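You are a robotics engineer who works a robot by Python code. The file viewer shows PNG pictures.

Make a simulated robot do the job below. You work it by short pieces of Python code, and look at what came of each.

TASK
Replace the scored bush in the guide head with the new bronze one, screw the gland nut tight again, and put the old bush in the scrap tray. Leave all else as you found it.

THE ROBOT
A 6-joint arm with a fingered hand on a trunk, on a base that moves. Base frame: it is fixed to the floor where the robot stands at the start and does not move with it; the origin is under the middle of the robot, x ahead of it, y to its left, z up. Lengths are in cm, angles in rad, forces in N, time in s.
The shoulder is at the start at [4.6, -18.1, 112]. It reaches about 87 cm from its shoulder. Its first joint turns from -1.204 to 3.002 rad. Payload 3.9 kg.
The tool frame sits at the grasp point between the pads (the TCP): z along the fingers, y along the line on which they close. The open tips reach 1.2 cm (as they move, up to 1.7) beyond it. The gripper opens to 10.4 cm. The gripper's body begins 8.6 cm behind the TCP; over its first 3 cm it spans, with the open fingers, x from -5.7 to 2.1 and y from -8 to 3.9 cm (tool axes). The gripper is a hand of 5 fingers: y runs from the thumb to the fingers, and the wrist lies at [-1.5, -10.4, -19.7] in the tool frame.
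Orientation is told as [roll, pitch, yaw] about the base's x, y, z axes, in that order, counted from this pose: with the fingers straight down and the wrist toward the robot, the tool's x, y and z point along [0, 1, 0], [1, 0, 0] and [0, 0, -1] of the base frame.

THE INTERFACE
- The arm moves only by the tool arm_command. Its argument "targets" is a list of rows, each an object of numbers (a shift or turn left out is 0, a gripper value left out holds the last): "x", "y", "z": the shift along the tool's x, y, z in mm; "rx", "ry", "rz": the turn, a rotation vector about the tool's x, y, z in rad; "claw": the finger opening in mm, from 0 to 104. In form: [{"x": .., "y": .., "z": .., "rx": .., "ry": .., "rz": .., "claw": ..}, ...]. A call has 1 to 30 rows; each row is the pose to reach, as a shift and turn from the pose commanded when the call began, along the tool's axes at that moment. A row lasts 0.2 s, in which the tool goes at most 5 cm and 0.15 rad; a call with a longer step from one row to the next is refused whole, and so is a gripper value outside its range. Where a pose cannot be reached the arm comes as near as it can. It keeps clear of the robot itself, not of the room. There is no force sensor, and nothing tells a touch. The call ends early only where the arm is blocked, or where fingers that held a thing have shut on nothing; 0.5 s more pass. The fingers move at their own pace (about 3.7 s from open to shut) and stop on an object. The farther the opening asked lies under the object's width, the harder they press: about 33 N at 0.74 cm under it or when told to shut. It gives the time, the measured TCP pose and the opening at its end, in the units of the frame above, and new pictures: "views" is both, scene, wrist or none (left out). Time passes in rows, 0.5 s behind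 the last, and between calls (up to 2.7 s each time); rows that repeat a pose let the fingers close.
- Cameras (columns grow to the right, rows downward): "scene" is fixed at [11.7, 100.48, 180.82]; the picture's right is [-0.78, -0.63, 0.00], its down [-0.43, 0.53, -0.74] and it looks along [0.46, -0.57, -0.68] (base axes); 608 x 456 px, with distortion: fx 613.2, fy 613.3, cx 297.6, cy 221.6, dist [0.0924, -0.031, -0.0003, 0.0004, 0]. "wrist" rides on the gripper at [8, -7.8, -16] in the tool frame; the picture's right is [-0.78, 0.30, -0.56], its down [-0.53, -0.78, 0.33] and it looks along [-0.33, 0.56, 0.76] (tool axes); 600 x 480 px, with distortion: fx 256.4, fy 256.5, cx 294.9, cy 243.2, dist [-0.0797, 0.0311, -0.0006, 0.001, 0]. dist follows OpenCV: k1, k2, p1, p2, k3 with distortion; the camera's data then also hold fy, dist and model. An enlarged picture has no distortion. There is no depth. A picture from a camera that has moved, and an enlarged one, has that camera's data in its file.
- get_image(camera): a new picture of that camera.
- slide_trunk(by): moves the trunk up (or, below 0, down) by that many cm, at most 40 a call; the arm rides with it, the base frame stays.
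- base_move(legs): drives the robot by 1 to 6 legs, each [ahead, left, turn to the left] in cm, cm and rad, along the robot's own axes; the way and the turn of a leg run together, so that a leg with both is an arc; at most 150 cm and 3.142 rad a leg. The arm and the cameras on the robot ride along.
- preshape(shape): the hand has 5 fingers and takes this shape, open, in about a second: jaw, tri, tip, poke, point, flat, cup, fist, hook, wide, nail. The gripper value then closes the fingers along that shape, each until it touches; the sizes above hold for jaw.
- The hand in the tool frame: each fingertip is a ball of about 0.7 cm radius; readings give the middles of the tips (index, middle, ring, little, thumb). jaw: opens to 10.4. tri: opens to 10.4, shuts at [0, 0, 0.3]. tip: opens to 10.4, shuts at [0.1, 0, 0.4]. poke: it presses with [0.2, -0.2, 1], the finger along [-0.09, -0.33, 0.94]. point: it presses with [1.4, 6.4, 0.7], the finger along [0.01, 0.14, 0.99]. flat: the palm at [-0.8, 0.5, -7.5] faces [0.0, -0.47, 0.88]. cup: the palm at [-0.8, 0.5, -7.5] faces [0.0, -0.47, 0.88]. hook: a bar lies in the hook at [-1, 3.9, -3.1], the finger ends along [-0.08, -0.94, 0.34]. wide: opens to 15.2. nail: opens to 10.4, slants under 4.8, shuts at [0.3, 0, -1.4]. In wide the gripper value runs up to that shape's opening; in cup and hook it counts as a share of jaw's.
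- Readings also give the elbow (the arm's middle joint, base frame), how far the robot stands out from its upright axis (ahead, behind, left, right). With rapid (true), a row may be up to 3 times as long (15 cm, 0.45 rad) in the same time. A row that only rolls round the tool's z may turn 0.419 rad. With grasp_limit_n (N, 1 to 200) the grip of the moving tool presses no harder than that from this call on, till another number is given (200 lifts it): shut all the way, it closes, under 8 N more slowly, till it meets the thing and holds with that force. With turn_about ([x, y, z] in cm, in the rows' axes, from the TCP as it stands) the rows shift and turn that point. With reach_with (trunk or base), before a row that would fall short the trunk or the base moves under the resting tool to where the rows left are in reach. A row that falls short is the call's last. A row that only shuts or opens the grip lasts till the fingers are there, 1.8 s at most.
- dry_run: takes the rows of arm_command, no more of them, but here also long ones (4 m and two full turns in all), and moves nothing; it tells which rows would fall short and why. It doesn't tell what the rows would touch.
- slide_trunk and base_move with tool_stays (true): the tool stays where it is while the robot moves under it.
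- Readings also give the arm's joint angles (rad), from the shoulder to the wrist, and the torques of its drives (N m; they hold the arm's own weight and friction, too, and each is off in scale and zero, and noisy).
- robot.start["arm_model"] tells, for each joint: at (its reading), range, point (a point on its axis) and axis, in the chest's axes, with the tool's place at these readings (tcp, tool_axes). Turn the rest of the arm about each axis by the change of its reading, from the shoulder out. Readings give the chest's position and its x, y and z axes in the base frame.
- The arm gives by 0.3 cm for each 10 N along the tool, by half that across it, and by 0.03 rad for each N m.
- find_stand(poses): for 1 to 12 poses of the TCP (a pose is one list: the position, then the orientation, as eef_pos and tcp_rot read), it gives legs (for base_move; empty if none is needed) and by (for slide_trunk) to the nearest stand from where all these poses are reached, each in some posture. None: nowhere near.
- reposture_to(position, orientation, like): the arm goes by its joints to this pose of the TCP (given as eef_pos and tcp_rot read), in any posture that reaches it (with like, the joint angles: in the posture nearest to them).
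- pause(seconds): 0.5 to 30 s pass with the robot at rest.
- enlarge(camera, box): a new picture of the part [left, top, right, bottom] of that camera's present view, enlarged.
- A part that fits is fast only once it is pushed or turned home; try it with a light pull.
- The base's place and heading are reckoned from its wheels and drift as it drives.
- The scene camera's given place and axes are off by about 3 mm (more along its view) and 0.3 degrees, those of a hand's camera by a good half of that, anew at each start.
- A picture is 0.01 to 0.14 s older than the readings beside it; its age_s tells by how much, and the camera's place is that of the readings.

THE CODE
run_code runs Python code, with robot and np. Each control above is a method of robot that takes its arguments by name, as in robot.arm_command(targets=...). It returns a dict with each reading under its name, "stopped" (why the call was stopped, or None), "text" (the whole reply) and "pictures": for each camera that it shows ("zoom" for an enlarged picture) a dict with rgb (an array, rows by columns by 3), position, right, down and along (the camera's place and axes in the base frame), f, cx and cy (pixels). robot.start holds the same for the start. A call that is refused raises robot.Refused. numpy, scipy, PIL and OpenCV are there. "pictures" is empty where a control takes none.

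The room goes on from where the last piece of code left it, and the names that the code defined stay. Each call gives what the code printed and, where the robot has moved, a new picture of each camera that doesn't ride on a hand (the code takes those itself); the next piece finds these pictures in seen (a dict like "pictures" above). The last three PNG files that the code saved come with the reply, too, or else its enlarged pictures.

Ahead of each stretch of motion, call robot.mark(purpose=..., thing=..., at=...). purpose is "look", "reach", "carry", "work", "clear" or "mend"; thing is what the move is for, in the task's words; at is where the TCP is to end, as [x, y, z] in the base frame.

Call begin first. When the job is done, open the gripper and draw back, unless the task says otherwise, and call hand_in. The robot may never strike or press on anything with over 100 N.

Request:
begin()

```text
The code runs in /workdir/runs/start0.
clock: 0.0
eef_pos: [48.66, -28.87, 106.44]
tcp_rot: [0.002, -0.004, -0.001]
gripper_width: 10.36
shape: jaw
fingertips: [[0.52, 5.77, 0.26], [-1.07, 5.86, 0.39], [-2.86, 5.92, -0.02], [-4.34, 5.69, -1.89], [0.04, -5.92, 0.2]]
joint angles: [0.054, 2.571, 0.0, 2.265, 1.702, -0.419, 1.021]
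joint torques: [7.26, 10.58, 0.05, -9.0, -1.19, 0.68, -0.11]
elbow: [9.91, -36.23, 139.66]
trunk travel left (down, up): [-23.0, 22.7]
robot x, y, heading: [-0.11, 0.05, -0.002]
stands out: [56.2, 28.4, 28.4, 43.8]
chest position: [0.75, -0.38, 112.43]
chest axes: [[0.9906, 0.0004, -0.1364], [0.0, 1.0, 0.0029], [0.1364, -0.0029, 0.9906]]
at 0 s; pictures: scene
```

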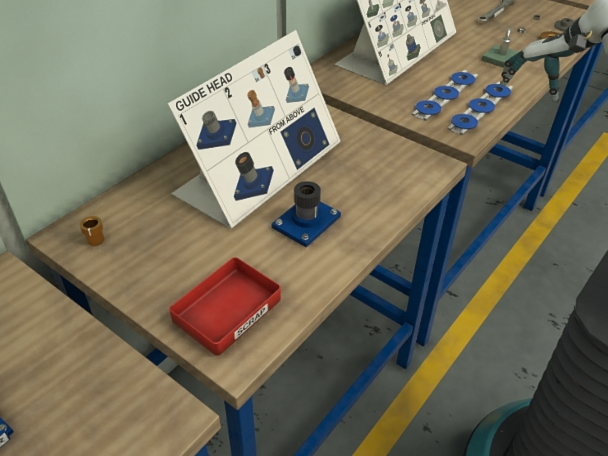

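```python
import json
from PIL import Image
s=robot.start
print({k:v for k,v in s.items() if k not in('pictures','text')})
for k,p in s['pictures'].items(): print(k,{a:b for a,b in p.items() if a!='rgb'})
def save(p,name):
    Image.fromarray(np.asarray(p['rgb']).astype(np.uint8)).save(name)
def zoom(cam,box,name):
    r=robot.enlarge(camera=cam,box=box)
    p=r['pictures']['zoom']; save(p,name); return p
z1=zoom('scene',[160,25,350,230],'z1.png')
z2=zoom('scene',[260,165,360,255],'z2.png')
z3=zoom('scene',[55,195,135,265],'z3.png')
print({a:b for a,b in z2.items() if a!='rgb'},z2['rgb'].shape)
```

```text
{'stopped': None, 'clock': 0.0, 'eef_pos': [48.66, -28.87, 106.44], 'tcp_rot': [0.002, -0.004, -0.001], 'gripper_width': 10.36, 'shape': 'jaw', 'fingertips': [[0.52, 5.77, 0.26], [-1.07, 5.86, 0.39], [-2.86, 5.92, -0.02], [-4.34, 5.69, -1.89], [0.04, -5.92, 0.2]], 'joint angles': [0.054, 2.571, 0.0, 2.265, 1.702, -0.419, 1.021], 'joint torques': [7.26, 10.58, 0.05, -9.0, -1.19, 0.68, -0.11], 'elbow': [9.91, -36.23, 139.66], 'trunk travel left (down, up)': [-23.0, 22.7], 'robot x, y, heading': [-0.11, 0.05, -0.002], 'stands out': [56.2, 28.4, 28.4, 43.8], 'chest position': [0.75, -0.38, 112.43], 'chest axes': [[0.9906, 0.0004, -0.1364], [0.0, 1.0, 0.0029], [0.1364, -0.0029, 0.9906]], 'arm_model': {'at': [0.0548, 2.57104, 0.0, 2.26526, 1.70257, -0.41801, 1.02119], 'range': [[-1.15192, 2.96706], [-0.40143, 2.56563], [0.0, 0.0], [0.03491, 2.51327], [-2.86234, 2.86234], [-2.00713, 2.00713], [-3.00197, 3.00197]], 'point': [[3.84, -10.83, 0.12], [3.84, -17.8, 0.14], [3.37, -23.14, 8.5], [5.26, -35.6, 28.17], [14.79, -33.49, 25.4], [34.94, -29.62, 18.93], [38.83, -29.63, 15.05]], 'axis': [[-0.0004, -1.0, 0.0029], [-0.9984, 0.0002, -0.056], [0.0, 0.0, 0.0], [-0.0299, 0.8432, 0.5368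], [0.7974, 0.344, -0.4958], [0.6014, -0.5204, 0.6063], [0.7087, -0.0029, -0.7055]], 'slides': [False, False, False, False, False, False, False], 'tcp': [48.07, -28.19, 0.87], 'tool_axes': [[0.0005, 1.0, -0.0037], [0.99, 0.0001, 0.1414], [0.1414, -0.0037, -0.9899]]}}
scene {'position': array([ 11.7 , 100.48, 180.82]), 'right': array([-0.7761, -0.6306,  0.    ]), 'down': array([-0.4271,  0.5257, -0.7356]), 'along': array([ 0.4639, -0.571 , -0.6774]), 'f': 613.2, 'cx': 297.6, 'cy': 221.6, 'fy': 613.3, 'dist': array([ 0.0924, -0.031 , -0.0003,  0.0004,  0.    ]), 'model': 'radial', 'age_s': 0.101}
wrist {'position': array([ 40.8 , -20.81, 122.44]), 'right': array([ 0.2941, -0.7774,  0.5559]), 'down': array([-0.7749, -0.5344, -0.3374]), 'along': array([ 0.5595, -0.3316, -0.7596]), 'f': 256.4, 'cx': 294.9, 'cy': 243.2, 'fy': 256.5, 'dist': array([-0.0797,  0.0311, -0.0006,  0.001 ,  0.    ]), 'model': 'radial', 'age_s': 0.044}
{'position': array([ 11.7 , 100.48, 180.82]), 'right': array([-0.7761, -0.6306,  0.    ]), 'down': array([-0.4271,  0.5257, -0.7356]), 'along': array([ 0.4639, -0.571 , -0.6774]), 'f': 3099.3, 'cx': 241.3, 'cy': 285.7, 'age_s': 0.101} (454, 608, 3)
at 0 s; pictures: z1.png, z2.png, z3.png
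```

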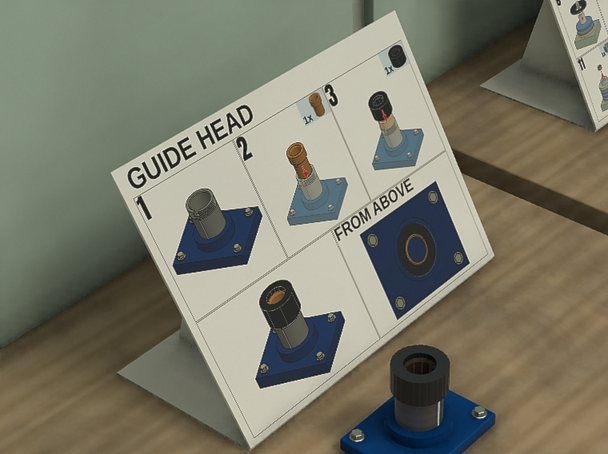

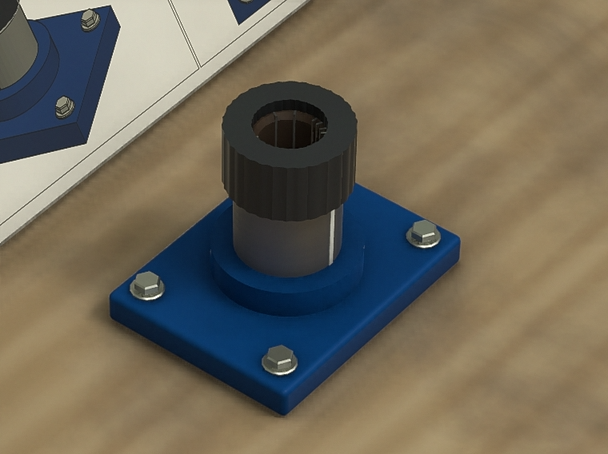

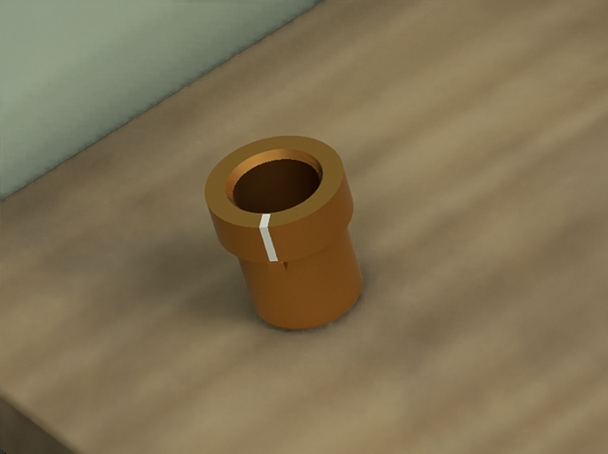

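```python
z=zoom('scene',[185,100,245,155],'a.png')
z=zoom('scene',[235,60,320,135],'b.png')
z=zoom('scene',[225,105,335,205],'c.png')
```

```text
at 0 s; pictures: a.png, b.png, c.png
```

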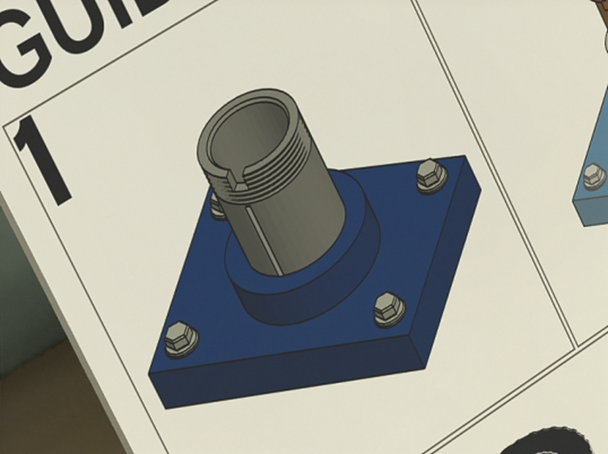

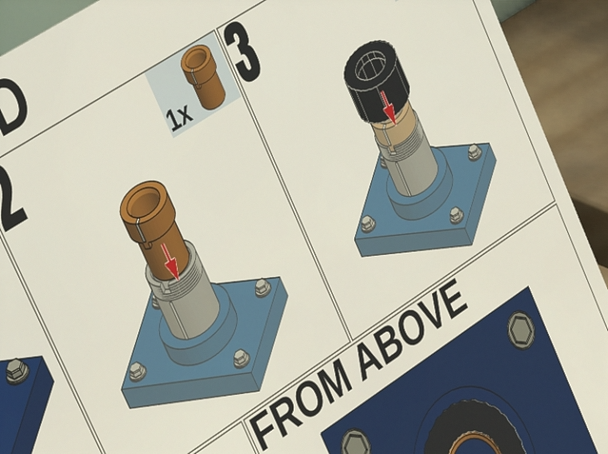

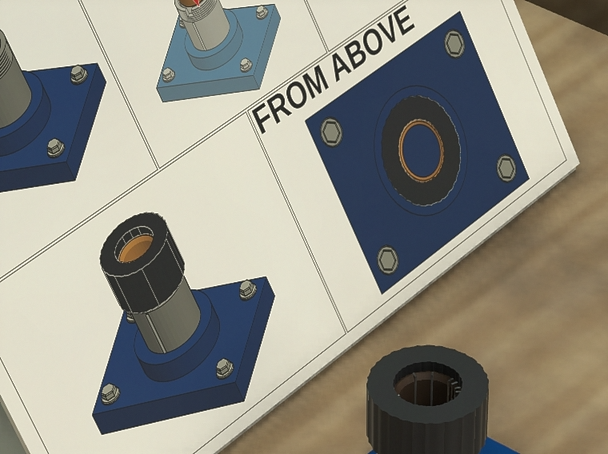

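```python
save(robot.start['pictures']['wrist'],'w.png')
zb=zoom('scene',[72,212,112,250],'b.png')
zn=zoom('scene',[284,176,332,226],'c.png')
```

```text
at 0 s; pictures: w.png, b.png, c.png
```

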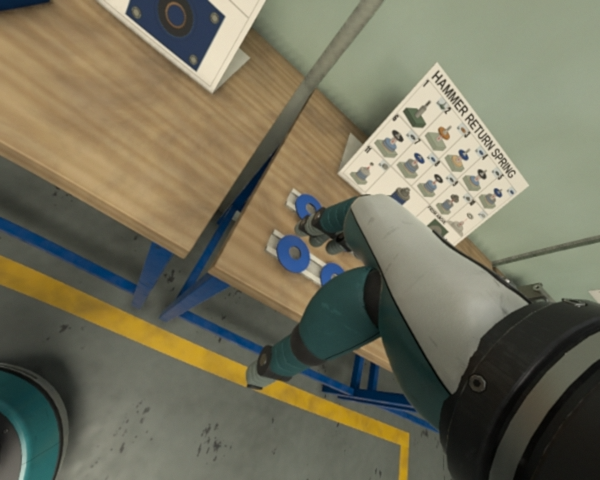

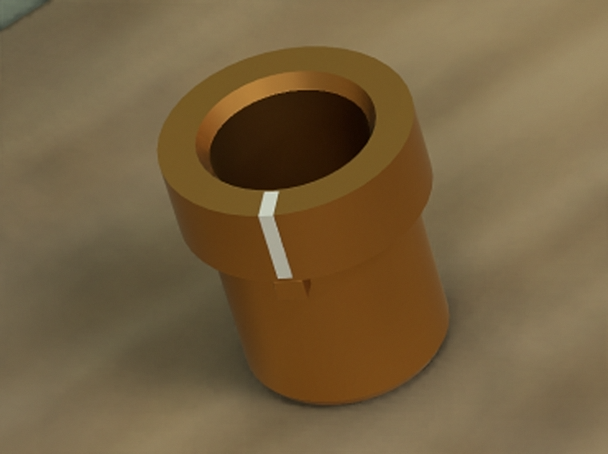

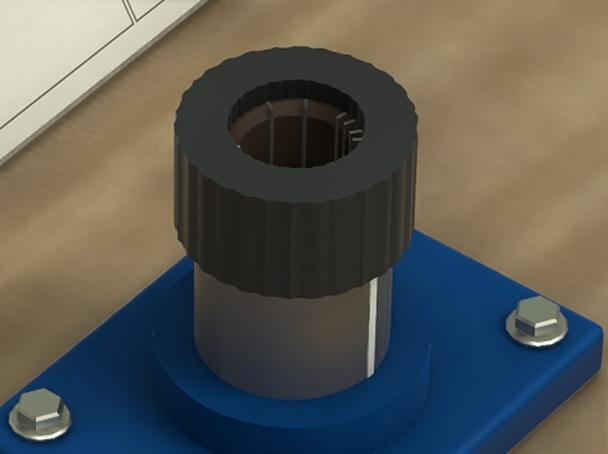

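```python
import cv2
def ray(p,u,v):
    f=p['f'];fy=p.get('fy',f)
    if p.get('dist') is not None:
        K=np.array([[f,0,p['cx']],[0,fy,p['cy']],[0,0,1]],float)
        x,y=cv2.undistortPointsIter(np.array([[[u,v]]],float),K,np.array(p['dist'],float),None,None,(3,100,1e-9))[0,0]
    else: x,y=(u-p['cx'])/f,(v-p['cy'])/fy
    d=x*np.array(p['right'])+y*np.array(p['down'])+np.array(p['along'])
    return np.array(p['position'],float),d/np.linalg.norm(d)
def onz(p,u,v,z):
    o,d=ray(p,u,v); return o+d*(z-o[2])/d[2]
def proj(p,P):
    P=np.atleast_2d(np.array(P,float))-np.array(p['position'])
    M=np.array([p['right'],p['down'],p['along']]).T
    c=np.linalg.solve(M,P.T).T
    x=c[:,0]/c[:,2];y=c[:,1]/c[:,2]
    if p.get('dist') is not None:
        k1,k2,p1,p2,k3=p['dist'];r2=x*x+y*y;g=1+k1*r2+k2*r2**2+k3*r2**3
        x,y=x*g+2*p1*x*y+p2*(r2+2*x*x),y*g+p1*(r2+2*y*y)+2*p2*x*y
    return np.c_[p['f']*x+p['cx'],p.get('fy',p['f'])*y+p['cy']]
def tri(obs):
    A=np.zeros((3,3));b=np.zeros(3);rs=[]
    for p,u,v in obs:
        o,d=ray(p,u,v);M=np.eye(3)-np.outer(d,d);A+=M;b+=M@o;rs.append((o,M))
    X=np.linalg.solve(A,b);return X,[round(float(np.linalg.norm(M@(X-o))),3) for o,M in rs]
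S0=robot.start['pictures']['scene'];W0=robot.start['pictures']['wrist']
za=zoom('scene',[420,90,520,190],'a.png')
zw=zoom('wrist',[160,180,340,315],'b.png')
zw2=zoom('wrist',[90,0,270,135],'c.png')
```

```text
at 0 s; pictures: a.png, b.png, c.png
```

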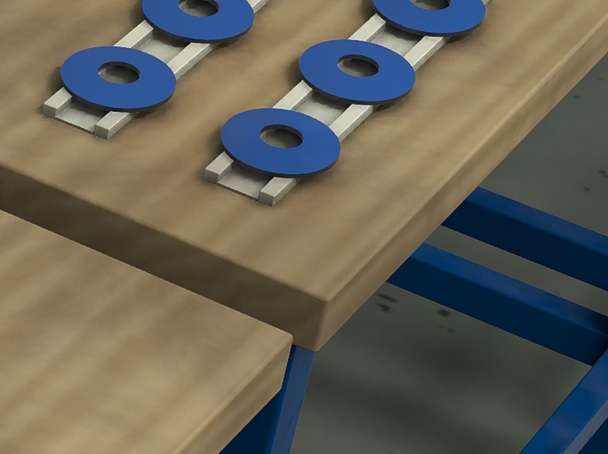

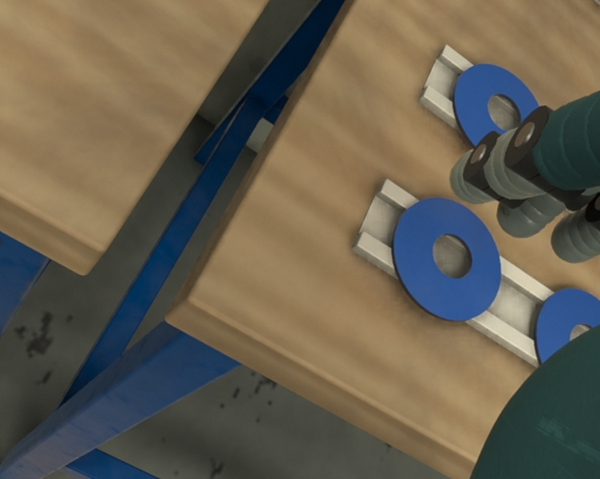

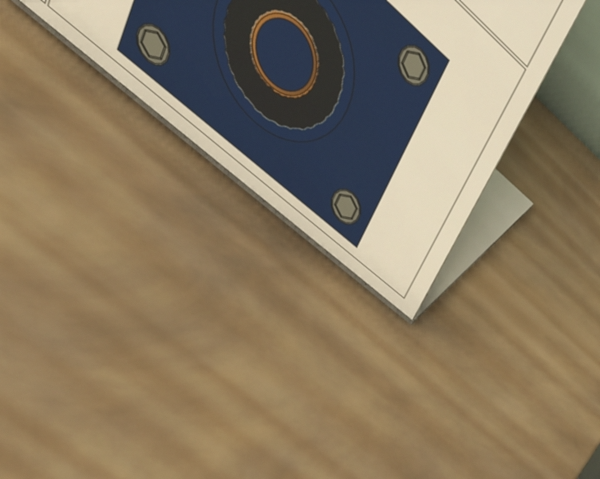

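```python
zc=zoom('scene',[275,100,355,175],'a.png')
print('corner',tri([(za,291,336),(zw,102,252)]))
print('corner2',tri([(za,328,302),(zw,188,298)]))
print('washer',tri([(za,282,136),(zw,452,256)]))
print('washer',tri([(za,119,72),(zw,504,113)]))
print('card corner',tri([(z1,494,256),(zw2,413,318)]))
zw3=zoom('wrist',[0,0,100,75],'b.png')
```

```text
corner (array([ 56.02139131, -21.61851716,  86.80372469]), [0.591, 0.591])
corner2 (array([ 56.0025189 , -25.71569423,  86.85285632]), [0.474, 0.474])
washer (array([ 64.91553726, -36.55269102,  88.34312362]), [0.578, 0.578])
washer (array([ 76.10160255, -36.74411637,  88.08514772]), [0.623, 0.623])
card corner (array([85.94688753, -8.90295063, 87.35666701]), [0.532, 0.532])
at 0 s; pictures: a.png, b.png
```

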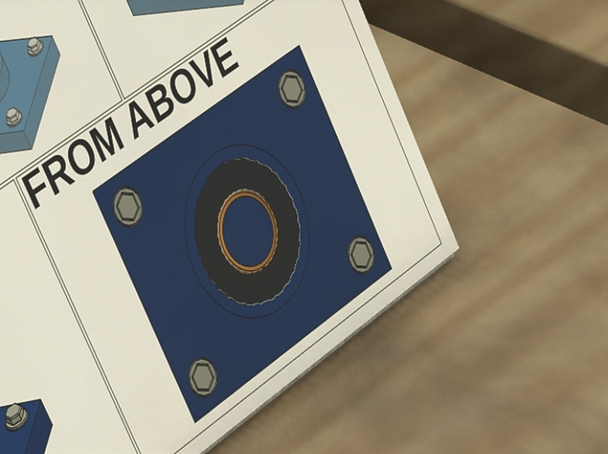

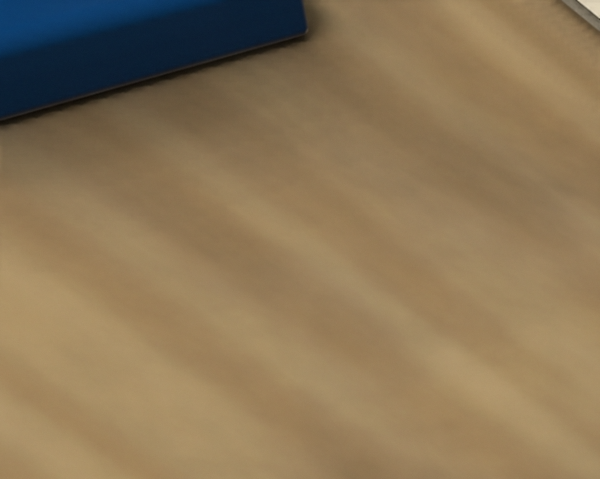

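```python
np.set_printoptions(precision=3,suppress=True,linewidth=150)
ZT=87.0
for n,(u,v) in dict(t1=(236,399),t2=(27,241),t3=(466,166),card_bl=(231,227),card_br=(341,142),card_back=(171,194)).items(): print(n,onz(S0,u,v,ZT))
for n,(u,v) in dict(a=(170,308),b=(235,257),c=(282,289),d=(217,345)).items(): print('tray top',n,onz(S0,u,v,ZT+3.5))
print('tray bottom',onz(S0,218,356,ZT))
for n,(u,v) in dict(l=(110,320),n=(285,416),r=(460,261)).items(): print('plate',n,onz(z2,u,v,ZT))
print('plate corner wrist',onz(zw3,308,37,ZT))
for h in (1.2,1.5,1.8,2.1):
    P=np.array([onz(z2,u,v,ZT+h) for u,v in [(147,280),(279,354),(423,228)]]);print(h,P,(P[0]+P[2])/2)
for h in (8,9,10,11): print('nut top',h,onz(zn,296,123,ZT+h), np.linalg.norm(onz(zn,174,123,ZT+h)-onz(zn,418,123,ZT+h)))
print('bush bottom',onz(zb,348,335,ZT))
for h in (4,5,6): print('bush top',h,onz(zb,286,131,ZT+h))
print(tri([(zc,248,231),(zw2,285,54)]),tri([(zc,361,254),(zw2,345,207)]),tri([(zc,292,89),(zw2,413,65)]),tri([(zc,203,377),(zw2,153,45)]))
```

```text
t1 [55.912 62.755 87.   ]
t2 [117.225  62.88   87.   ]
t3 [ 56.339 -20.797  87.   ]
card_bl [86.379 32.167 87.   ]
card_br [86.546 -9.695 87.   ]
card_back [105.262  32.803  87.   ]
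tray top a [77.048 58.033 90.5  ]
tray top b [76.749 40.705 90.5  ]
tray top c [63.729 41.241 90.5  ]
tray top d [64.259 58.507 90.5  ]
tray bottom [64.452 58.482 87.   ]
plate l [79.04  26.788 87.   ]
plate n [69.317 26.599 87.   ]
plate r [69.335 13.904 87.   ]
plate corner wrist [77.579 13.842 87.   ]
1.2 [[78.598 24.748 88.2  ]
 [71.129 24.755 88.2  ]
 [71.197 14.272 88.2  ]] [74.898 19.51  88.2  ]
1.5 [[78.381 24.993 88.5  ]
 [70.936 25.001 88.5  ]
 [71.005 14.551 88.5  ]] [74.693 19.772 88.5  ]
1.8 [[78.165 25.238 88.8  ]
 [70.744 25.246 88.8  ]
 [70.812 14.831 88.8  ]] [74.488 20.035 88.8  ]
2.1 [[77.948 25.484 89.1  ]
 [70.551 25.491 89.1  ]
 [70.619 15.11  89.1  ]] [74.284 20.297 89.1  ]
nut top 8 [75.385 18.777 95.   ] 5.883135899707869
nut top 9 [74.643 19.729 96.   ] 5.814583861724778
nut top 10 [73.901 20.681 97.   ] 5.746031823741716
nut top 11 [73.159 21.633 98.   ] 5.677479785758625
bush bottom [106.175  53.573  87.   ]
bush top 4 [107.269  53.012  91.   ]
bush top 5 [106.205  53.541  92.   ]
bush top 6 [105.141  54.069  93.   ]
(array([88.839,  2.038, 92.898]), [0.557, 0.557]) (array([87.004, -3.357, 89.551]), [0.628, 0.628]) (array([90.849, -3.275, 96.149]), [0.567, 0.567]) (array([86.801,  7.36 , 89.573]), [0.599, 0.599])
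at 0 s; pictures: none, as the robot has not moved
```

```python
from scipy.spatial.transform import Rotation as Rot
from scipy.optimize import least_squares
AM=robot.start['arm_model']
q0=np.array(AM['at']);PT=np.array(AM['point']);AX=np.array(AM['axis']);RG=np.array(AM['range'])
R0=np.array([[0,1,0],[1,0,0],[0,0,-1]],float).T
def rpy2R(r): return Rot.from_euler('xyz',r).as_matrix()@R0
def R2rpy(R): return Rot.from_matrix(R@R0.T).as_euler('xyz')
JI=[0,1,3,4,5,6]
def rotm(a,t):
    a=a/np.linalg.norm(a);K=np.array([[0,-a[2],a[1]],[a[2],0,-a[0]],[-a[1],a[0],0]]);return np.eye(3)+np.sin(t)*K+(1-np.cos(t))*K@K
def fk(q,jac=False):
    R=np.eye(3);t=np.zeros(3);ps=[];ax=[]
    for i in JI:
        ps.append(R@PT[i]+t);ax.append(R@AX[i])
        Ri=rotm(AX[i],q[i]-q0[i]);t=t+R@(PT[i]-Ri@PT[i]);R=R@Ri
    p=R@np.array(AM['tcp'])+t;Rt=R@np.array(AM['tool_axes']).T
    if jac:
        J=np.array([np.r_[np.cross(a,p-pp),a*20] for a,pp in zip(ax,ps)]).T
        return p,Rt,J,ps
    return p,Rt
def ik(p,R,q,it=40):
    q=q.copy()
    for k in range(it):
        pp,RR,J,_=fk(q,True)
        e=np.r_[p-pp,20*Rot.from_matrix(R@RR.T).as_rotvec()]
        if np.linalg.norm(e)<0.02: return q,True
        dq=J.T@np.linalg.solve(J@J.T+0.3*np.eye(6),e)
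        m=np.abs(dq).max()
        if m>0.3: dq*=0.3/m
        q[JI]+=dq;q=np.clip(q,RG[:,0],RG[:,1])
    return q,False
CP=np.array(robot.start['chest position']);CR=np.array(robot.start['chest axes']).T
p,R=fk(np.array(robot.start['joint angles']));print(CP+CR@p,R2rpy(CR@R))
def tochest(P,Rw,base,dz=0):
    B=Rot.from_euler('z',base[2]).as_matrix()
    c=np.array([base[0],base[1],dz])+B@CP
    return (B@CR).T@(np.array(P)-c),(B@CR).T@Rw
def yawrange(P,base,dz=0,y0=0.3):
    q,ok=ik(*tochest(P,rpy2R([0,0,y0+base[2]]),base,dz),q0,100)
    if not ok: return None
    out=[]
    for s in(-1,1):
        qq=q.copy();y=y0
        while abs(y)<5:
            q2,ok=ik(*tochest(P,rpy2R([0,0,y+s*0.1+base[2]]),base,dz),qq,15)
            if not ok or np.abs(q2-qq).max()>0.5:break
            qq=q2;y+=s*0.1
        out.append(round(y,1))
    return out
import time;t=time.time()
for dz in(0,10,20):
    print('dz',dz)
    for x in(48,54,60,66):
        print(x,[(y,yawrange([x,y,95],[0,0,0],dz)) for y in(-45,-35,-25,-15,-5,5)])
print(time.time()-t)
print(robot.find_stand(poses=[[74.2,20.3,95,0,0,0],[74.2,20.3,95,0,0,1.5],[74.2,20.3,95,0,0,-0.7],[106.2,53.5,91,0,0,0.3],[70.4,49.6,92,0,0,0]])['text'])
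```

```text
[ 48.485 -28.58  106.623] [-0.002 -0.004 -0.   ]
dz 0
48 [(-45, None), (-35, [-0.9, 0.7]), (-25, [-0.3, 0.5]), (-15, None), (-5, None), (5, None)]
54 [(-45, [-1.2, 0.3]), (-35, [0.3, 0.3]), (-25, [0.1, 0.4]), (-15, None), (-5, None), (5, None)]
60 [(-45, None), (-35, None), (-25, None), (-15, None), (-5, None), (5, None)]
66 [(-45, None), (-35, [0.1, 0.7]), (-25, None), (-15, None), (-5, None), (5, None)]
dz 10
48 [(-45, [0.3, 0.4]), (-35, [-1.0, 0.5]), (-25, [-0.3, 0.6]), (-15, None), (-5, None), (5, None)]
54 [(-45, None), (-35, [-0.7, 0.4]), (-25, None), (-15, None), (-5, None), (5, None)]
60 [(-45, [-0.2, 0.9]), (-35, [0.3, 0.3]), (-25, None), (-15, None), (-5, None), (5, None)]
66 [(-45, [-0.3, 0.4]), (-35, None), (-25, None), (-15, None), (-5, None), (5, None)]
dz 20
48 [(-45, None), (-35, None), (-25, [-0.2, 0.3]), (-15, None), (-5, None), (5, None)]
54 [(-45, [-0.0, 0.7]), (-35, None), (-25, None), (-15, None), (-5, None), (5, None)]
60 [(-45, [-0.0, 0.3]), (-35, None), (-25, None), (-15, None), (-5, None), (5, None)]
66 [(-45, None), (-35, None), (-25, None), (-15, None), (-5, None), (5, None)]
3.835712432861328
legs: None
by: None
at 0 s; pictures: scene
```

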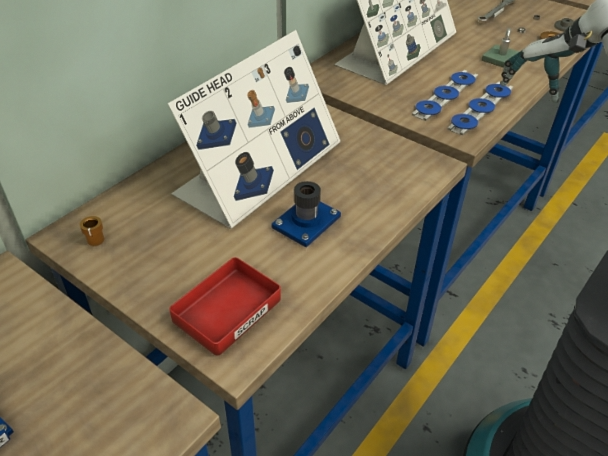

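```python
rng=np.random.default_rng(0)
def allik(p,R,n=25):
    sol=[]
    for k in range(n):
        qs=rng.uniform(RG[:,0],RG[:,1])
        q,ok=ik(p,R,qs,60)
        if ok and not any(np.abs(q-s).max()<0.1 for s in sol): sol.append(q)
    return sol
def span(P,q,y0,base=(0,0,0),dz=0,tilt=(0,0)):
    out=[]
    for s in(-1,1):
        qq=q.copy();y=y0
        while abs(y)<5:
            q2,ok=ik(*tochest(P,rpy2R([tilt[0],tilt[1],y+s*0.1]),base,dz),qq,25)
            if not ok or np.abs(q2-qq).max()>0.5:break
            qq=q2;y+=s*0.1
        out.append(round(y,1))
    return out
t=time.time()
for P in ([48,-28,106],[50,-30,95],[50,-15,95],[40,-45,95],[25,-55,95],[40,-20,95]):
  for dz in (-20,0,15):
    for y0 in (0,1.2):
        for q in allik(*tochest(P,rpy2R([0,0,y0]),(0,0,0),dz),n=12):
            print(P,dz,y0,q.round(2),span(P,q,y0,dz=dz))
print(time.time()-t)
```

```text
[48, -28, 106] 0 0 [ 0.05  2.56  0.    2.29  1.64 -0.43  1.08] [0, 0.1]
[48, -28, 106] 15 0 [ 0.56  0.34  0.    2.27  0.37 -2.01  0.24] [0, 1.4]
[48, -28, 106] 15 0 [ 0.56  0.87  0.    2.03 -2.29  1.66 -2.8 ] [-0.4, 0.2]
[48, -28, 106] 15 0 [-0.36  2.53  0.    1.97 -1.73  0.25 -1.97] [0, 0.2]
[48, -28, 106] 15 1.2 [ 0.68  0.7   0.    1.96  1.42 -1.88 -0.56] [0.0, 1.4]
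[48, -28, 106] 15 1.2 [ 0.73  0.74  0.    1.53 -1.79  1.83  2.17] [0.5, 1.4]
[48, -28, 106] 15 1.2 [-0.52  2.25  0.    1.74 -0.06  0.69  1.4 ] [0.4, 2.1]
[50, -30, 95] -20 1.2 [-0.23  2.45  0.    1.36  0.01  1.27  1.64] [0.2, 1.7]
[50, -30, 95] 0 0 [ 0.71  0.86  0.    1.92 -2.27  1.73 -2.87] [-0.4, 0.1]
[50, -30, 95] 0 0 [-0.24  2.25  0.    2.26  0.95 -0.52  1.45] [-0.5, 0.4]
[50, -30, 95] 0 1.2 [-0.49  2.28  0.    1.61 -0.04  0.83  1.42] [0.4, 2.1]
[50, -30, 95] 0 1.2 [ 0.84  0.69  0.    1.84  1.43 -1.98 -0.58] [0.1, 1.2]
[50, -30, 95] 15 0 [ 0.34  0.36  0.    2.08  0.32 -1.61  0.17] [-1.6, 1.5]
[50, -30, 95] 15 0 [ 0.35  0.8   0.    1.87 -2.41  1.36 -2.92] [-0.5, 0]
[50, -30, 95] 15 1.2 [-0.86  2.34  0.    1.63  0.39  0.6   0.92] [0.8, 1.9]
[50, -30, 95] 15 1.2 [ 0.55  0.6   0.    1.76  1.23 -1.76 -0.86] [-1.6, 1.5]
[50, -30, 95] 15 1.2 [ 0.59  0.68  0.    1.34 -1.88  1.66  1.91] [0.3, 1.7]
[50, -15, 95] 15 0 [ 0.4  -0.36  0.    2.04 -0.33 -1.63 -0.16] [-0.1, 1.3]
[50, -15, 95] 15 1.2 [ 0.59  0.35  0.    1.59 -2.19  1.74  2.14] [0.4, 1.7]
[50, -15, 95] 15 1.2 [ 0.57  0.09  0.    1.91  0.75 -1.97 -0.79] [-0.1, 1.3]
[40, -45, 95] -20 1.2 [ 0.05  2.05  0.    1.19 -0.45  1.62  1.65] [0.2, 1.8]
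[40, -45, 95] 0 1.2 [ 0.17  1.52  0.    1.37 -0.99  1.49  1.72] [1.2, 5.1]
[40, -45, 95] 15 1.2 [-0.6   1.76  0.    1.39 -0.42  0.96  1.21] [1.0, 5.1]
[40, -45, 95] 15 1.2 [ 0.15  1.19  0.    1.27 -1.29  1.44  1.59] [1.0, 1.7]
[40, -45, 95] 15 1.2 [ 0.03  1.4   0.    1.69  1.99 -1.22 -1.22] [1.1, 1.8]
[40, -20, 95] -20 1.2 [ 0.11  2.43  0.    1.89 -0.11  1.01  1.89] [0.4, 1.7]
[40, -20, 95] 0 1.2 [ 0.61  0.75  0.    2.38  1.55 -1.84 -0.18] [0.9, 1.5]
[40, -20, 95] 0 1.2 [ 0.67  0.74  0.    1.96 -1.69  1.85  2.57] [0.8, 1.4]
[40, -20, 95] 0 1.2 [-0.25  2.17  0.    2.09 -0.44  0.56  1.86] [0.7, 2.1]
[40, -20, 95] 15 0 [ 0.15  0.67  0.    2.34 -2.61  1.59 -2.7 ] [-0.2, 0.3]
[40, -20, 95] 15 0 [ 0.16 -0.22  0.    2.41 -0.18 -1.77 -0.17] [-0.2, 1.6]
[40, -20, 95] 15 1.2 [-0.67  2.48  0.    2.3   1.58  0.2  -0.14] [1.2, 1.2]
[40, -20, 95] 15 1.2 [ 0.24  0.53  0.    2.29  1.14 -1.75 -0.56] [-0.2, 1.6]
[40, -20, 95] 15 1.2 [ 0.28  0.7   0.    1.89 -1.86  1.56  2.26] [0.6, 1.7]
16.621176958084106
at 0 s; pictures: none, as the robot has not moved
```

```python
qd=np.array([0.34,0.36,0,2.08,0.32,-1.61,0.17])
def walk(q,Pa,Ra,Pb,Rb,base=(0,0,0),dz=0,n=None,path=None):
    Pa=np.array(Pa,float);Pb=np.array(Pb,float)
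    rv=Rot.from_matrix(Rb@Ra.T).as_rotvec()
    n=n or int(max(np.linalg.norm(Pb-Pa)/3,np.linalg.norm(rv)/0.1))+1
    for k in range(1,n+1):
        q2,ok=ik(*tochest(Pa+(Pb-Pa)*k/n,Rot.from_rotvec(rv*k/n).as_matrix()@Ra,base,dz),q,30)
        if not ok or np.abs(q2-q).max()>0.6: return None
        q=q2
        if path is not None: path.append(q)
    return q
t=time.time()
for dz in (15,21):
    print('dz',dz)
    for x in (20,30,40,50,60,68):
        row=[]
        for y in (-70,-60,-50,-40,-30,-20,-10):
            az=np.arctan2(y+18,x-4.6);res=None
            for dy in (0.3,-0.3,0.8):
                qs=qd.copy();qs[1]=np.clip(-az,-0.3,1.3)
                q,ok=ik(*tochest([x,y,95],rpy2R([0,0,az+dy]),(0,0,0),dz),qs,80)
                if ok: res=span([x,y,95],q,az+dy,dz=dz);break
            row.append((y,None if res is None else tuple(float(a) for a in res)))
        print(x,row)
print(time.time()-t)
```

```text
dz 15
20 [(-70, None), (-60, None), (-50, None), (-40, None), (-30, None), (-20, None), (-10, None)]
30 [(-70, None), (-60, None), (-50, None), (-40, None), (-30, None), (-20, None), (-10, None)]
40 [(-70, (-2.6, -1.3)), (-60, None), (-50, None), (-40, (-1.3, -0.7)), (-30, (-1.4, 0.3)), (-20, (-0.3, 1.5)), (-10, None)]
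50 [(-70, (-1.9, -0.1)), (-60, (-2.4, 0.8)), (-50, (-2.0, 1.6)), (-40, (-1.7, 1.5)), (-30, (-1.7, 1.5)), (-20, (-1.6, 1.4)), (-10, (0.5, 1.2))]
60 [(-70, None), (-60, (-1.5, 0.1)), (-50, (-2.0, 0.8)), (-40, (-2.3, 1.3)), (-30, (-2.4, 1.8)), (-20, (-1.9, 1.7)), (-10, (-0.1, 1.8))]
68 [(-70, None), (-60, None), (-50, (-1.2, 0.0)), (-40, (-1.4, 0.6)), (-30, (-1.6, 1.0)), (-20, (-1.5, 1.3)), (-10, (-1.3, 1.3))]
dz 21
20 [(-70, None), (-60, None), (-50, None), (-40, None), (-30, None), (-20, None), (-10, None)]
30 [(-70, None), (-60, None), (-50, None), (-40, (-1.5, -1.0)), (-30, (-1.7, -0.4)), (-20, None), (-10, (1.0, 1.1))]
40 [(-70, (-2.0, -0.5)), (-60, (-2.4, -1.1)), (-50, (-1.8, -0.8)), (-40, (-1.7, -0.3)), (-30, (-1.7, 1.9)), (-20, (-0.4, 1.6)), (-10, (0.7, 1.2))]
50 [(-70, (-1.7, -0.3)), (-60, (-2.2, 0.6)), (-50, (-2.8, 1.4)), (-40, (-2.0, 1.6)), (-30, (-1.9, 1.6)), (-20, (-1.8, 1.6)), (-10, (0.4, 1.5))]
60 [(-70, None), (-60, (-1.3, -0.1)), (-50, (-1.8, 0.6)), (-40, (-2.1, 1.1)), (-30, (-2.2, 1.6)), (-20, (-2.1, 2.0)), (-10, (-0.3, 2.0))]
68 [(-70, None), (-60, None), (-50, (-0.9, -0.2)), (-40, (-1.3, 0.5)), (-30, (-1.5, 0.9)), (-20, (-1.4, 1.1)), (-10, (-1.2, 1.2))]
8.504220008850098
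at 0 s; pictures: none, as the robot has not moved
```

```python
from scipy.ndimage import map_coordinates,gaussian_filter
def circ(c,r,a=None,Rm=None):
    a=np.linspace(0,2*np.pi,120,endpoint=False) if a is None else np.asarray(a)
    P=np.c_[r*np.cos(a),r*np.sin(a),0*a]
    if Rm is not None: P=P@Rm.T
    return P+np.array(c,float)
def draw(p,curves,name,sc=2,col=(0,255,0)):
    im=cv2.resize(np.asarray(p['rgb']).astype(np.uint8),None,fx=sc,fy=sc,interpolation=cv2.INTER_CUBIC)
    for C in curves:
        for u,v in proj(p,C):
            if abs(u)<5000 and abs(v)<5000: cv2.circle(im,(int(round((u+.5)*sc-.5)),int(round((v+.5)*sc-.5))),1,col,-1)
    Image.fromarray(im).save(name)
def edges(p,c,r,a=None,w=6,Rm=None,thr=1.5):
    a=np.linspace(0,2*np.pi,120,endpoint=False) if a is None else np.asarray(a)
    U=proj(p,circ(c,r,a,Rm));T=proj(p,circ(c,r,a+0.01,Rm))-U;T/=np.linalg.norm(T,axis=1)[:,None];N=np.c_[T[:,1],-T[:,0]]
    im=gaussian_filter(np.asarray(p['rgb']).astype(float),(1,1,0));s=np.arange(-w,w+.01,.25);out=[]
    H,W=im.shape[:2]
    for u,n in zip(U,N):
        if not(w<u[0]<W-w-1 and w<u[1]<H-w-1):continue
        X=u+s[:,None]*n
        pr=np.array([map_coordinates(im[...,k],[X[:,1],X[:,0]],order=1) for k in range(3)])
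        g=gaussian_filter(np.linalg.norm(np.gradient(pr,axis=1),axis=0)*4,2);i=g.argmax()
        if 0<i<len(s)-1 and g[i]>thr: out.append(X[i])
    return np.array(out)
def fitc(p,c,r,a=None,ws=(8,4,3),fixr=False):
    c=np.array(c,float)
    for w in ws:
        E=edges(p,c,r,a,w);P=np.array([onz(p,u,v,c[2]) for u,v in E])
        f=lambda x:np.hypot(P[:,0]-x[0],P[:,1]-x[1])-(r if fixr else x[2])
        s=least_squares(f,[c[0],c[1],r],loss='cauchy',f_scale=0.02);c[:2]=s.x[:2];r=r if fixr else s.x[2]
    return c,r,float(np.median(np.abs(s.fun))),len(E)
bt=fitc(zb,[106.2,53.54,92],2.25);print('bush top',bt)
bi=fitc(zb,bt[0],1.58);print('bush chamfer',bi)
af=np.radians(np.linspace(85,225,50))
bb=fitc(zb,[106.2,53.54,87],1.85,af);print('bush bottom',bb)
nt=fitc(zn,[74.2,20.3,96.6],2.87);print('nut top',nt)
ni=fitc(zn,nt[0],1.6);print('nut hole',ni)
c=bt[0]
draw(zb,[circ(c,bt[1]),circ(c,bi[1]),circ(c-[0,0,1.6],bt[1],af),circ(c-[0,0,5],1.85,af),circ(c-[0,0,.2],1.4)],'a.png')
m=onz(zb,266,215,92)-c;m2=onz(zb,272,192,92)-c;print('mark angle',np.degrees(np.arctan2(m[1],m[0])),np.degrees(np.arctan2(m2[1],m2[0])))
c=nt[0];an=np.radians(np.linspace(38,218,60))
draw(zn,[circ(c,nt[1]),circ(c,ni[1]),circ(c-[0,0,3],nt[1],an),circ(c-[0,0,6.8],2.4,an),circ(c-[0,0,6.8],3.4,an),np.array([c+[-2.4,0,-k] for k in np.linspace(3,6.8,20)])],'b.png')
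```

```text
bush top (array([106.239,  53.527,  92.   ]), np.float64(2.2099140145264045), 0.0065584141961798625, 116)
bush chamfer (array([106.242,  53.526,  92.   ]), np.float64(1.5521316814881134), 0.005180991745096564, 120)
bush bottom (array([106.103,  53.598,  87.   ]), np.float64(1.7040041375695463), 0.006691295170514477, 44)
nut top (array([74.192, 20.305, 96.6  ]), np.float64(2.880641992038691), 0.018447618404052957, 112)
nut hole (array([74.2  , 20.304, 96.6  ]), np.float64(1.6302905156375591), 0.008765838041438823, 117)
mark angle 134.30545967913238 134.77236288728645
at 0 s; pictures: a.png, b.png
```

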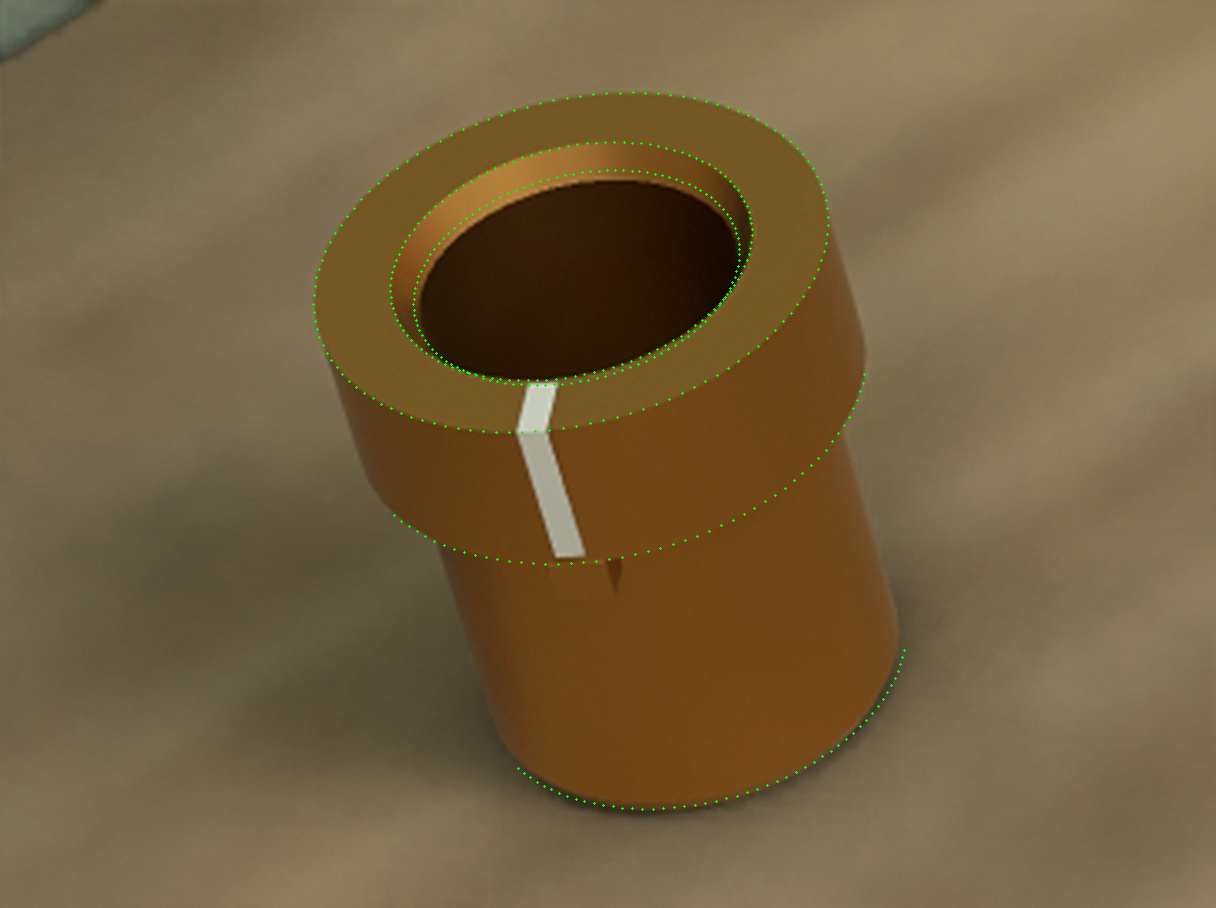

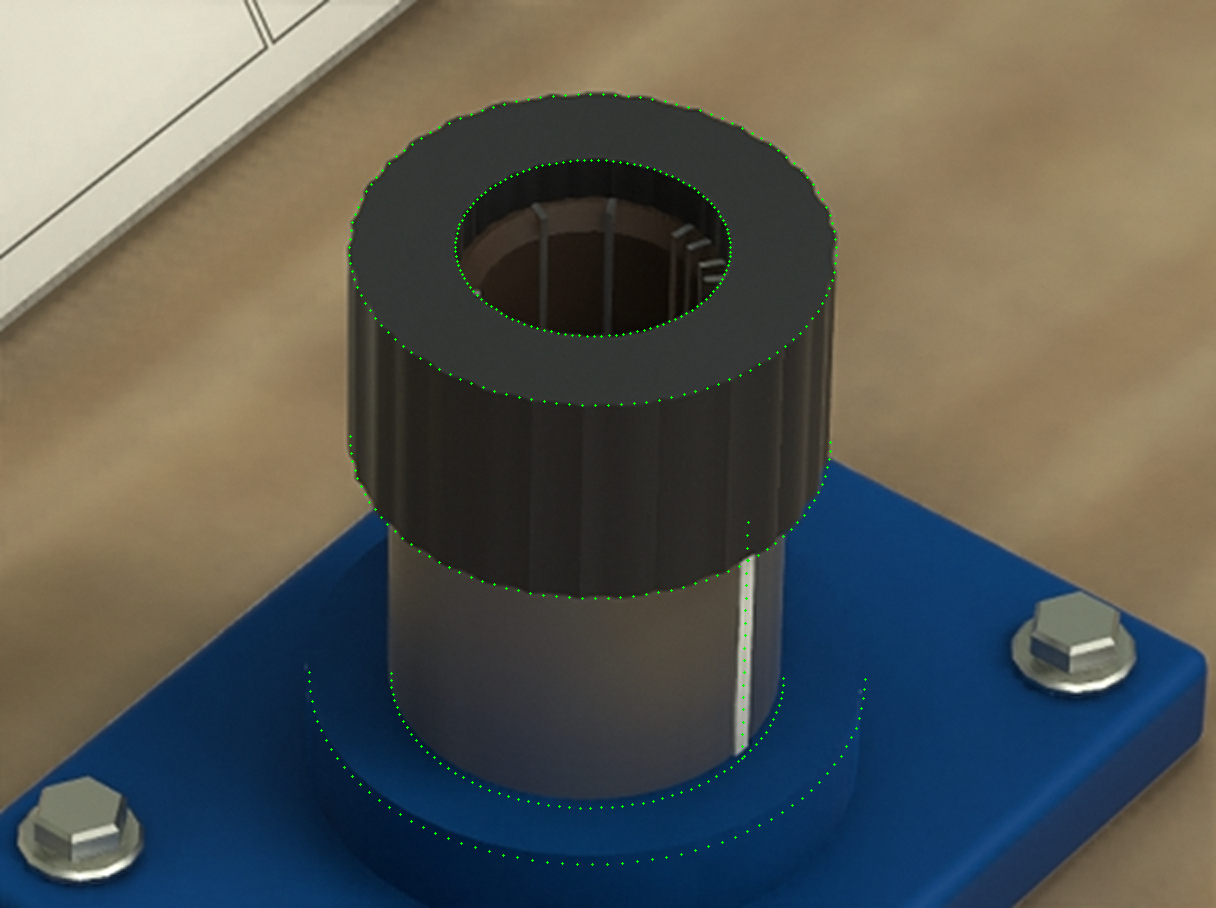

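```python
A=(19,54,0)
qs=np.array(robot.start['joint angles'])
for z in (104,106,108):
  for yw in (-1.5,-1.2,-0.9):
    qa=walk(qd,[69,24,95],rpy2R([0,0,0]),[74.2,20.3,z],rpy2R([0,0,yw]),A,20);print(z,yw,qa)
qa=walk(qd,[69,24,95],rpy2R([0,0,0]),[74.2,20.3,106],rpy2R([0,0,-1.2]),A,20)
for s in np.linspace(0,1,11):
    p,R=fk(qs+(qa-qs)*s);print((CP+CR@p+[0,0,20]).round(1),(CR@R)[:,2].round(2))
q=walk(qd,[69,24,95],rpy2R([0,0,0]),[74.2,20.3,96],rpy2R([0,0,-1.8]),A,20)
for yw in np.arange(-1.8,1.8,0.3):
    print(round(yw,1),q)
    q=walk(q,[74.2,20.3,96],rpy2R([0,0,yw]),[74.2,20.3,96],rpy2R([0,0,yw+.3]),A,20)
    if q is None:break
for yw in (0,0.4,0.7,1.0): print('tray',yw,[walk(qd,[69,24,95],rpy2R([0,0,0]),[70.4,47,z],rpy2R([0,0,yw]),A,20) for z in (100,92.5)])
for B in [(24,54,0.45),(24,54,0.6),(24,56,0.6),(24,54,0.75),(24,54,0.9)]:
  for dz in (20,10):
    print(B,dz,[ (lambda r:r[0].round(2) if r[1] else None)(ik(*tochest([106.2,53.5,92],rpy2R([0,0,yw]),B,dz),np.array([1,0.5,0,0.8,0,-1,0.]),100)) for yw in (-0.2,0.15)])
```

```text
104 -1.5 [ 0.796  0.012  0.     1.435 -0.689 -1.941  1.184]
104 -1.2 [ 0.722  0.037  0.     1.585 -0.585 -1.846  0.926]
104 -0.9 [ 0.659  0.09   0.     1.714 -0.411 -1.778  0.691]
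106 -1.5 [ 0.83   0.013  0.     1.448 -0.7   -1.977  1.151]
106 -1.2 [ 0.758  0.038  0.     1.598 -0.593 -1.886  0.896]
106 -0.9 [ 0.698  0.091  0.     1.728 -0.414 -1.825  0.666]
108 -1.5 None
108 -1.2 [ 0.796  0.039  0.     1.607 -0.601 -1.925  0.867]
108 -0.9 [ 0.739  0.093  0.     1.738 -0.419 -1.869  0.642]
[ 48.5 -28.6 126.6] [ 0. -0. -1.]
[ 50.7 -33.6 129.4] [ 0.14 -0.03 -0.99]
[ 52.5 -39.3 131.1] [ 0.27 -0.07 -0.96]
[ 53.6 -45.2 131.3] [ 0.36 -0.11 -0.92]
[ 54.3 -50.4 129.7] [ 0.42 -0.16 -0.89]
[ 54.6 -54.2 126.3] [ 0.43 -0.2  -0.88]
[ 54.8 -55.8 121.5] [ 0.39 -0.22 -0.89]
[ 55.2 -54.4 116. ] [ 0.32 -0.2  -0.92]
[ 55.5 -50.  111. ] [ 0.23 -0.15 -0.96]
[ 55.7 -42.9 107.4] [ 0.12 -0.08 -0.99]
[ 55.2 -33.7 106. ] [ 0.  0. -1.]
-1.8 [ 0.785  0.003  0.     1.171 -0.667 -1.906  1.599]
-1.5 [ 0.688  0.008  0.     1.34  -0.654 -1.783  1.317]
-1.2 [ 0.603  0.032  0.     1.491 -0.567 -1.67   1.047]
-0.9 [ 0.534  0.081  0.     1.617 -0.41  -1.578  0.789]
-0.6 [ 0.48   0.16   0.     1.714 -0.19  -1.512  0.545]
-0.3 [ 0.444  0.264  0.     1.774  0.073 -1.463  0.316]
0.0 [ 0.431  0.377  0.     1.787  0.357 -1.423  0.08 ]
0.3 [ 0.452  0.473  0.     1.749  0.635 -1.41  -0.188]
0.6 [ 0.512  0.529  0.     1.659  0.871 -1.459 -0.493]
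0.9 [ 0.61   0.537  0.     1.522  1.027 -1.578 -0.813]
1.2 [ 0.734  0.506  0.     1.348  1.082 -1.743 -1.131]
1.5 [ 0.874  0.451  0.     1.14   1.036 -1.913 -1.456]
tray 0 [None, None]
tray 0.4 [None, None]
tray 0.7 [array([ 0.512, -0.364,  0.   ,  1.929,  0.039, -1.793, -0.636]), array([ 0.401, -0.32 ,  0.   ,  1.82 ,  0.088, -1.582, -0.672])]
tray 1.0 [array([ 0.571, -0.26 ,  0.   ,  1.878,  0.288, -1.908, -0.783]), array([ 0.468, -0.23 ,  0.   ,  1.763,  0.304, -1.708, -0.864])]
(24, 54, 0.45) 20 [None, None]
(24, 54, 0.45) 10 [array([ 1.22,  0.12,  0.  ,  0.58, -0.3 , -1.13,  0.61]), array([ 1.19,  0.18,  0.  ,  0.7 , -0.02, -1.12,  0.18])]
(24, 54, 0.6) 20 [array([ 1.03,  0.28,  0.  ,  0.58, -0.23, -0.97,  0.7 ]), array([ 0.98,  0.34,  0.  ,  0.7 ,  0.08, -0.94,  0.24])]
(24, 54, 0.6) 10 [array([ 1.05,  0.31,  0.  ,  0.87, -0.17, -1.27,  0.61]), array([ 1.02,  0.38,  0.  ,  0.96,  0.11, -1.24,  0.23])]
(24, 56, 0.6) 20 [array([ 0.99,  0.31,  0.  ,  0.64, -0.18, -0.99,  0.67]), array([ 0.95,  0.38,  0.  ,  0.74,  0.13, -0.96,  0.21])]
(24, 56, 0.6) 10 [array([ 1.02,  0.35,  0.  ,  0.92, -0.13, -1.29,  0.59]), array([ 0.99,  0.42,  0.  ,  1.  ,  0.15, -1.25,  0.22])]
(24, 54, 0.75) 20 [array([ 0.82,  0.47,  0.  ,  0.85, -0.06, -1.09,  0.74]), array([ 0.77,  0.55,  0.  ,  0.94,  0.23, -1.03,  0.34])]
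(24, 54, 0.75) 10 [array([ 0.88,  0.53,  0.  ,  1.08, -0.01, -1.37,  0.68]), array([ 0.82,  0.62,  0.  ,  1.16,  0.28, -1.29,  0.34])]
(24, 54, 0.9) 20 [array([ 0.59,  0.7 ,  0.  ,  1.04,  0.14, -1.15,  0.87]), array([ 0.5 ,  0.79,  0.  ,  1.11,  0.42, -1.02,  0.51])]
(24, 54, 0.9) 10 [array([ 0.63,  0.81,  0.  ,  1.25,  0.24, -1.4 ,  0.84]), array([ 0.52,  0.93,  0.  ,  1.32,  0.53, -1.24,  0.56])]
at 0 s; pictures: none, as the robot has not moved
```

```python
def show(r):
    print('stopped',r['stopped'],'| t',r['clock'],'pos',r['eef_pos'],'rot',r['tcp_rot'],'w',r['gripper_width'])
    print(' tips',r['fingertips']);print(' q',r['joint angles'],'tau',r['joint torques']);print(' base',r['robot x, y, heading'],'chest',r['chest position'])
robot.mark(purpose='reach',thing='gland nut',at=[74.2,20.3,96.0])
r=robot.slide_trunk(by=20);show(r);print(r['chest axes'],r['trunk travel left (down, up)'])
```

```text
stopped None | t 3.0 pos [45.81, -28.93, 131.86] rot [0.002, -0.119, 0.0] w 10.36
 tips [[0.52, 5.77, 0.26], [-1.07, 5.86, 0.39], [-2.86, 5.92, -0.02], [-4.34, 5.69, -1.89], [0.04, -5.92, 0.2]]
 q [0.01, 2.571, 0.0, 2.257, 1.674, -0.407, 1.044] tau [6.79, 11.09, 0.03, -10.12, -1.13, 0.8, -0.1]
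 base [-0.11, 0.05, -0.002] chest [-2.9, -0.44, 132.74]
[[1.0, 0.0, -0.0027], [0.0, 1.0, 0.0032], [0.0027, -0.0032, 1.0]] [-43.0, 2.7]
at 3 s; pictures: scene
```

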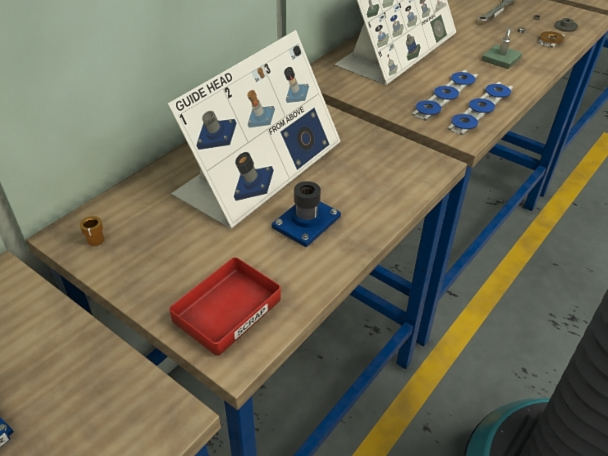

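```python
def setchest(r):
    global CP,CR,BASE
    BASE=tuple(r['robot x, y, heading']);B=Rot.from_euler('z',BASE[2]).as_matrix()
    CP=B.T@(np.array(r['chest position'])-[BASE[0],BASE[1],0]);CR=B.T@np.array(r['chest axes']).T
setchest(r)
qd=np.array([0.3,0.377,0,1.787,0.357,-1.42,0.08])
for A in [(20,54,0),(22,54,0),(23,54,0),(22,52,0),(22,56,0),(23,57,0.05),(23,56,-0.1)]:
    q,ok=ik(*tochest([74.2,20.3,96],rpy2R([0,0,0]),A),qd)
    print(A,[float(a) for a in span([74.2,20.3,96],q,0,A)],'high',walk(q,[74.2,20.3,96],rpy2R([0,0,0]),[74.2,20.3,105],rpy2R([0,0,-1.4]),A),'tray',walk(q,[74.2,20.3,96],rpy2R([0,0,0]),[70.4,47,98],rpy2R([0,0,0.9]),A))
for B in [(23,54,0.7),(23,54,0.8),(23,54,0.9),(22,54,0.8),(22,54,0.9)]:
    print(B,[ (lambda r:r[0].round(2) if r[1] else None)(ik(*tochest([106.2,53.5,92],rpy2R([0,0,yw]),B),np.array([1,0.5,0,0.8,0,-1,0.]),100)) for yw in (-0.2,0.15)])
```

```text
(20, 54, 0) [-2.5, 1.7] high [ 0.704  0.014  0.     1.367 -0.656 -1.866  1.13 ] tray [ 0.435 -0.252  0.     1.763  0.242 -1.753 -0.744]
(22, 54, 0) [-2.1, 1.7] high [ 0.651  0.016  0.     1.465 -0.663 -1.903  1.101] tray [ 0.383 -0.275  0.     1.843  0.221 -1.787 -0.755]
(23, 54, 0) [-2.0, 1.7] high [ 0.626  0.017  0.     1.512 -0.667 -1.92   1.087] tray [ 0.358 -0.287  0.     1.882  0.209 -1.803 -0.762]
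(22, 52, 0) [-2.1, 1.7] high [ 0.65  -0.035  0.     1.466 -0.712 -1.906  1.105] tray [ 0.384 -0.342  0.     1.822  0.151 -1.77  -0.776]
(22, 56, 0) [-2.2, 1.9] high [ 0.652  0.067  0.     1.461 -0.613 -1.897  1.098] tray [ 0.382 -0.205  0.     1.861  0.293 -1.797 -0.732]
(23, 57, 0.05) [-2.0, 1.7] high [ 0.591  0.168  0.     1.558 -0.534 -1.954  1.113] tray [ 0.327 -0.103  0.     1.955  0.377 -1.807 -0.659]
(23, 56, -0.1) [-2.6, 1.8] high [ 0.684 -0.059  0.     1.406 -0.7   -1.836  1.056] tray [ 0.399 -0.342  0.     1.805  0.194 -1.81  -0.842]
(23, 54, 0.7) [None, None]
(23, 54, 0.8) [array([ 0.95,  0.47,  0.  ,  0.35, -0.16, -0.84,  0.75]), array([ 0.87,  0.54,  0.  ,  0.52,  0.19, -0.84,  0.25])]
(23, 54, 0.9) [array([ 0.73,  0.6 ,  0.  ,  0.65,  0.  , -0.98,  0.78]), array([ 0.65,  0.68,  0.  ,  0.75,  0.31, -0.92,  0.35])]
(22, 54, 0.8) [None, None]
(22, 54, 0.9) [array([ 0.83,  0.6 ,  0.  ,  0.49, -0.04, -0.9 ,  0.76]), array([ 0.75,  0.66,  0.  ,  0.61,  0.3 , -0.86,  0.29])]
at 3 s; pictures: none, as the robot has not moved
```

```python
qa,ok=ik(*tochest([51.5,-35.2,105],rpy2R([0,0,-1.4]),BASE),np.array([0.65,0.05,0,1.46,-0.62,-1.9,1.1]));print(qa,ok)
try:
    r=robot.reposture_to(position=[51.5,-35.2,105],orientation=[0,0,-1.4],like=[float(a) for a in qa]);show(r)
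except robot.Refused as e: print('refused',e)
```

```text
[ 0.638  0.054  0.     1.489 -0.627 -1.908  1.09 ] True
stopped None | t 10.2 pos [51.32, -35.24, 105.09] rot [0.001, 0.004, -1.4] w 10.36
 tips [[0.52, 5.77, 0.26], [-1.07, 5.86, 0.39], [-2.86, 5.92, -0.02], [-4.34, 5.69, -1.89], [0.04, -5.92, 0.2]]
 q [0.634, 0.054, 0.0, 1.506, -0.63, -1.916, 1.086] tau [11.89, 3.42, 0.18, 7.19, -1.66, 0.7, -0.02]
 base [-0.11, 0.05, -0.002] chest [-2.69, -0.39, 132.74]
at 10 s; pictures: scene
```

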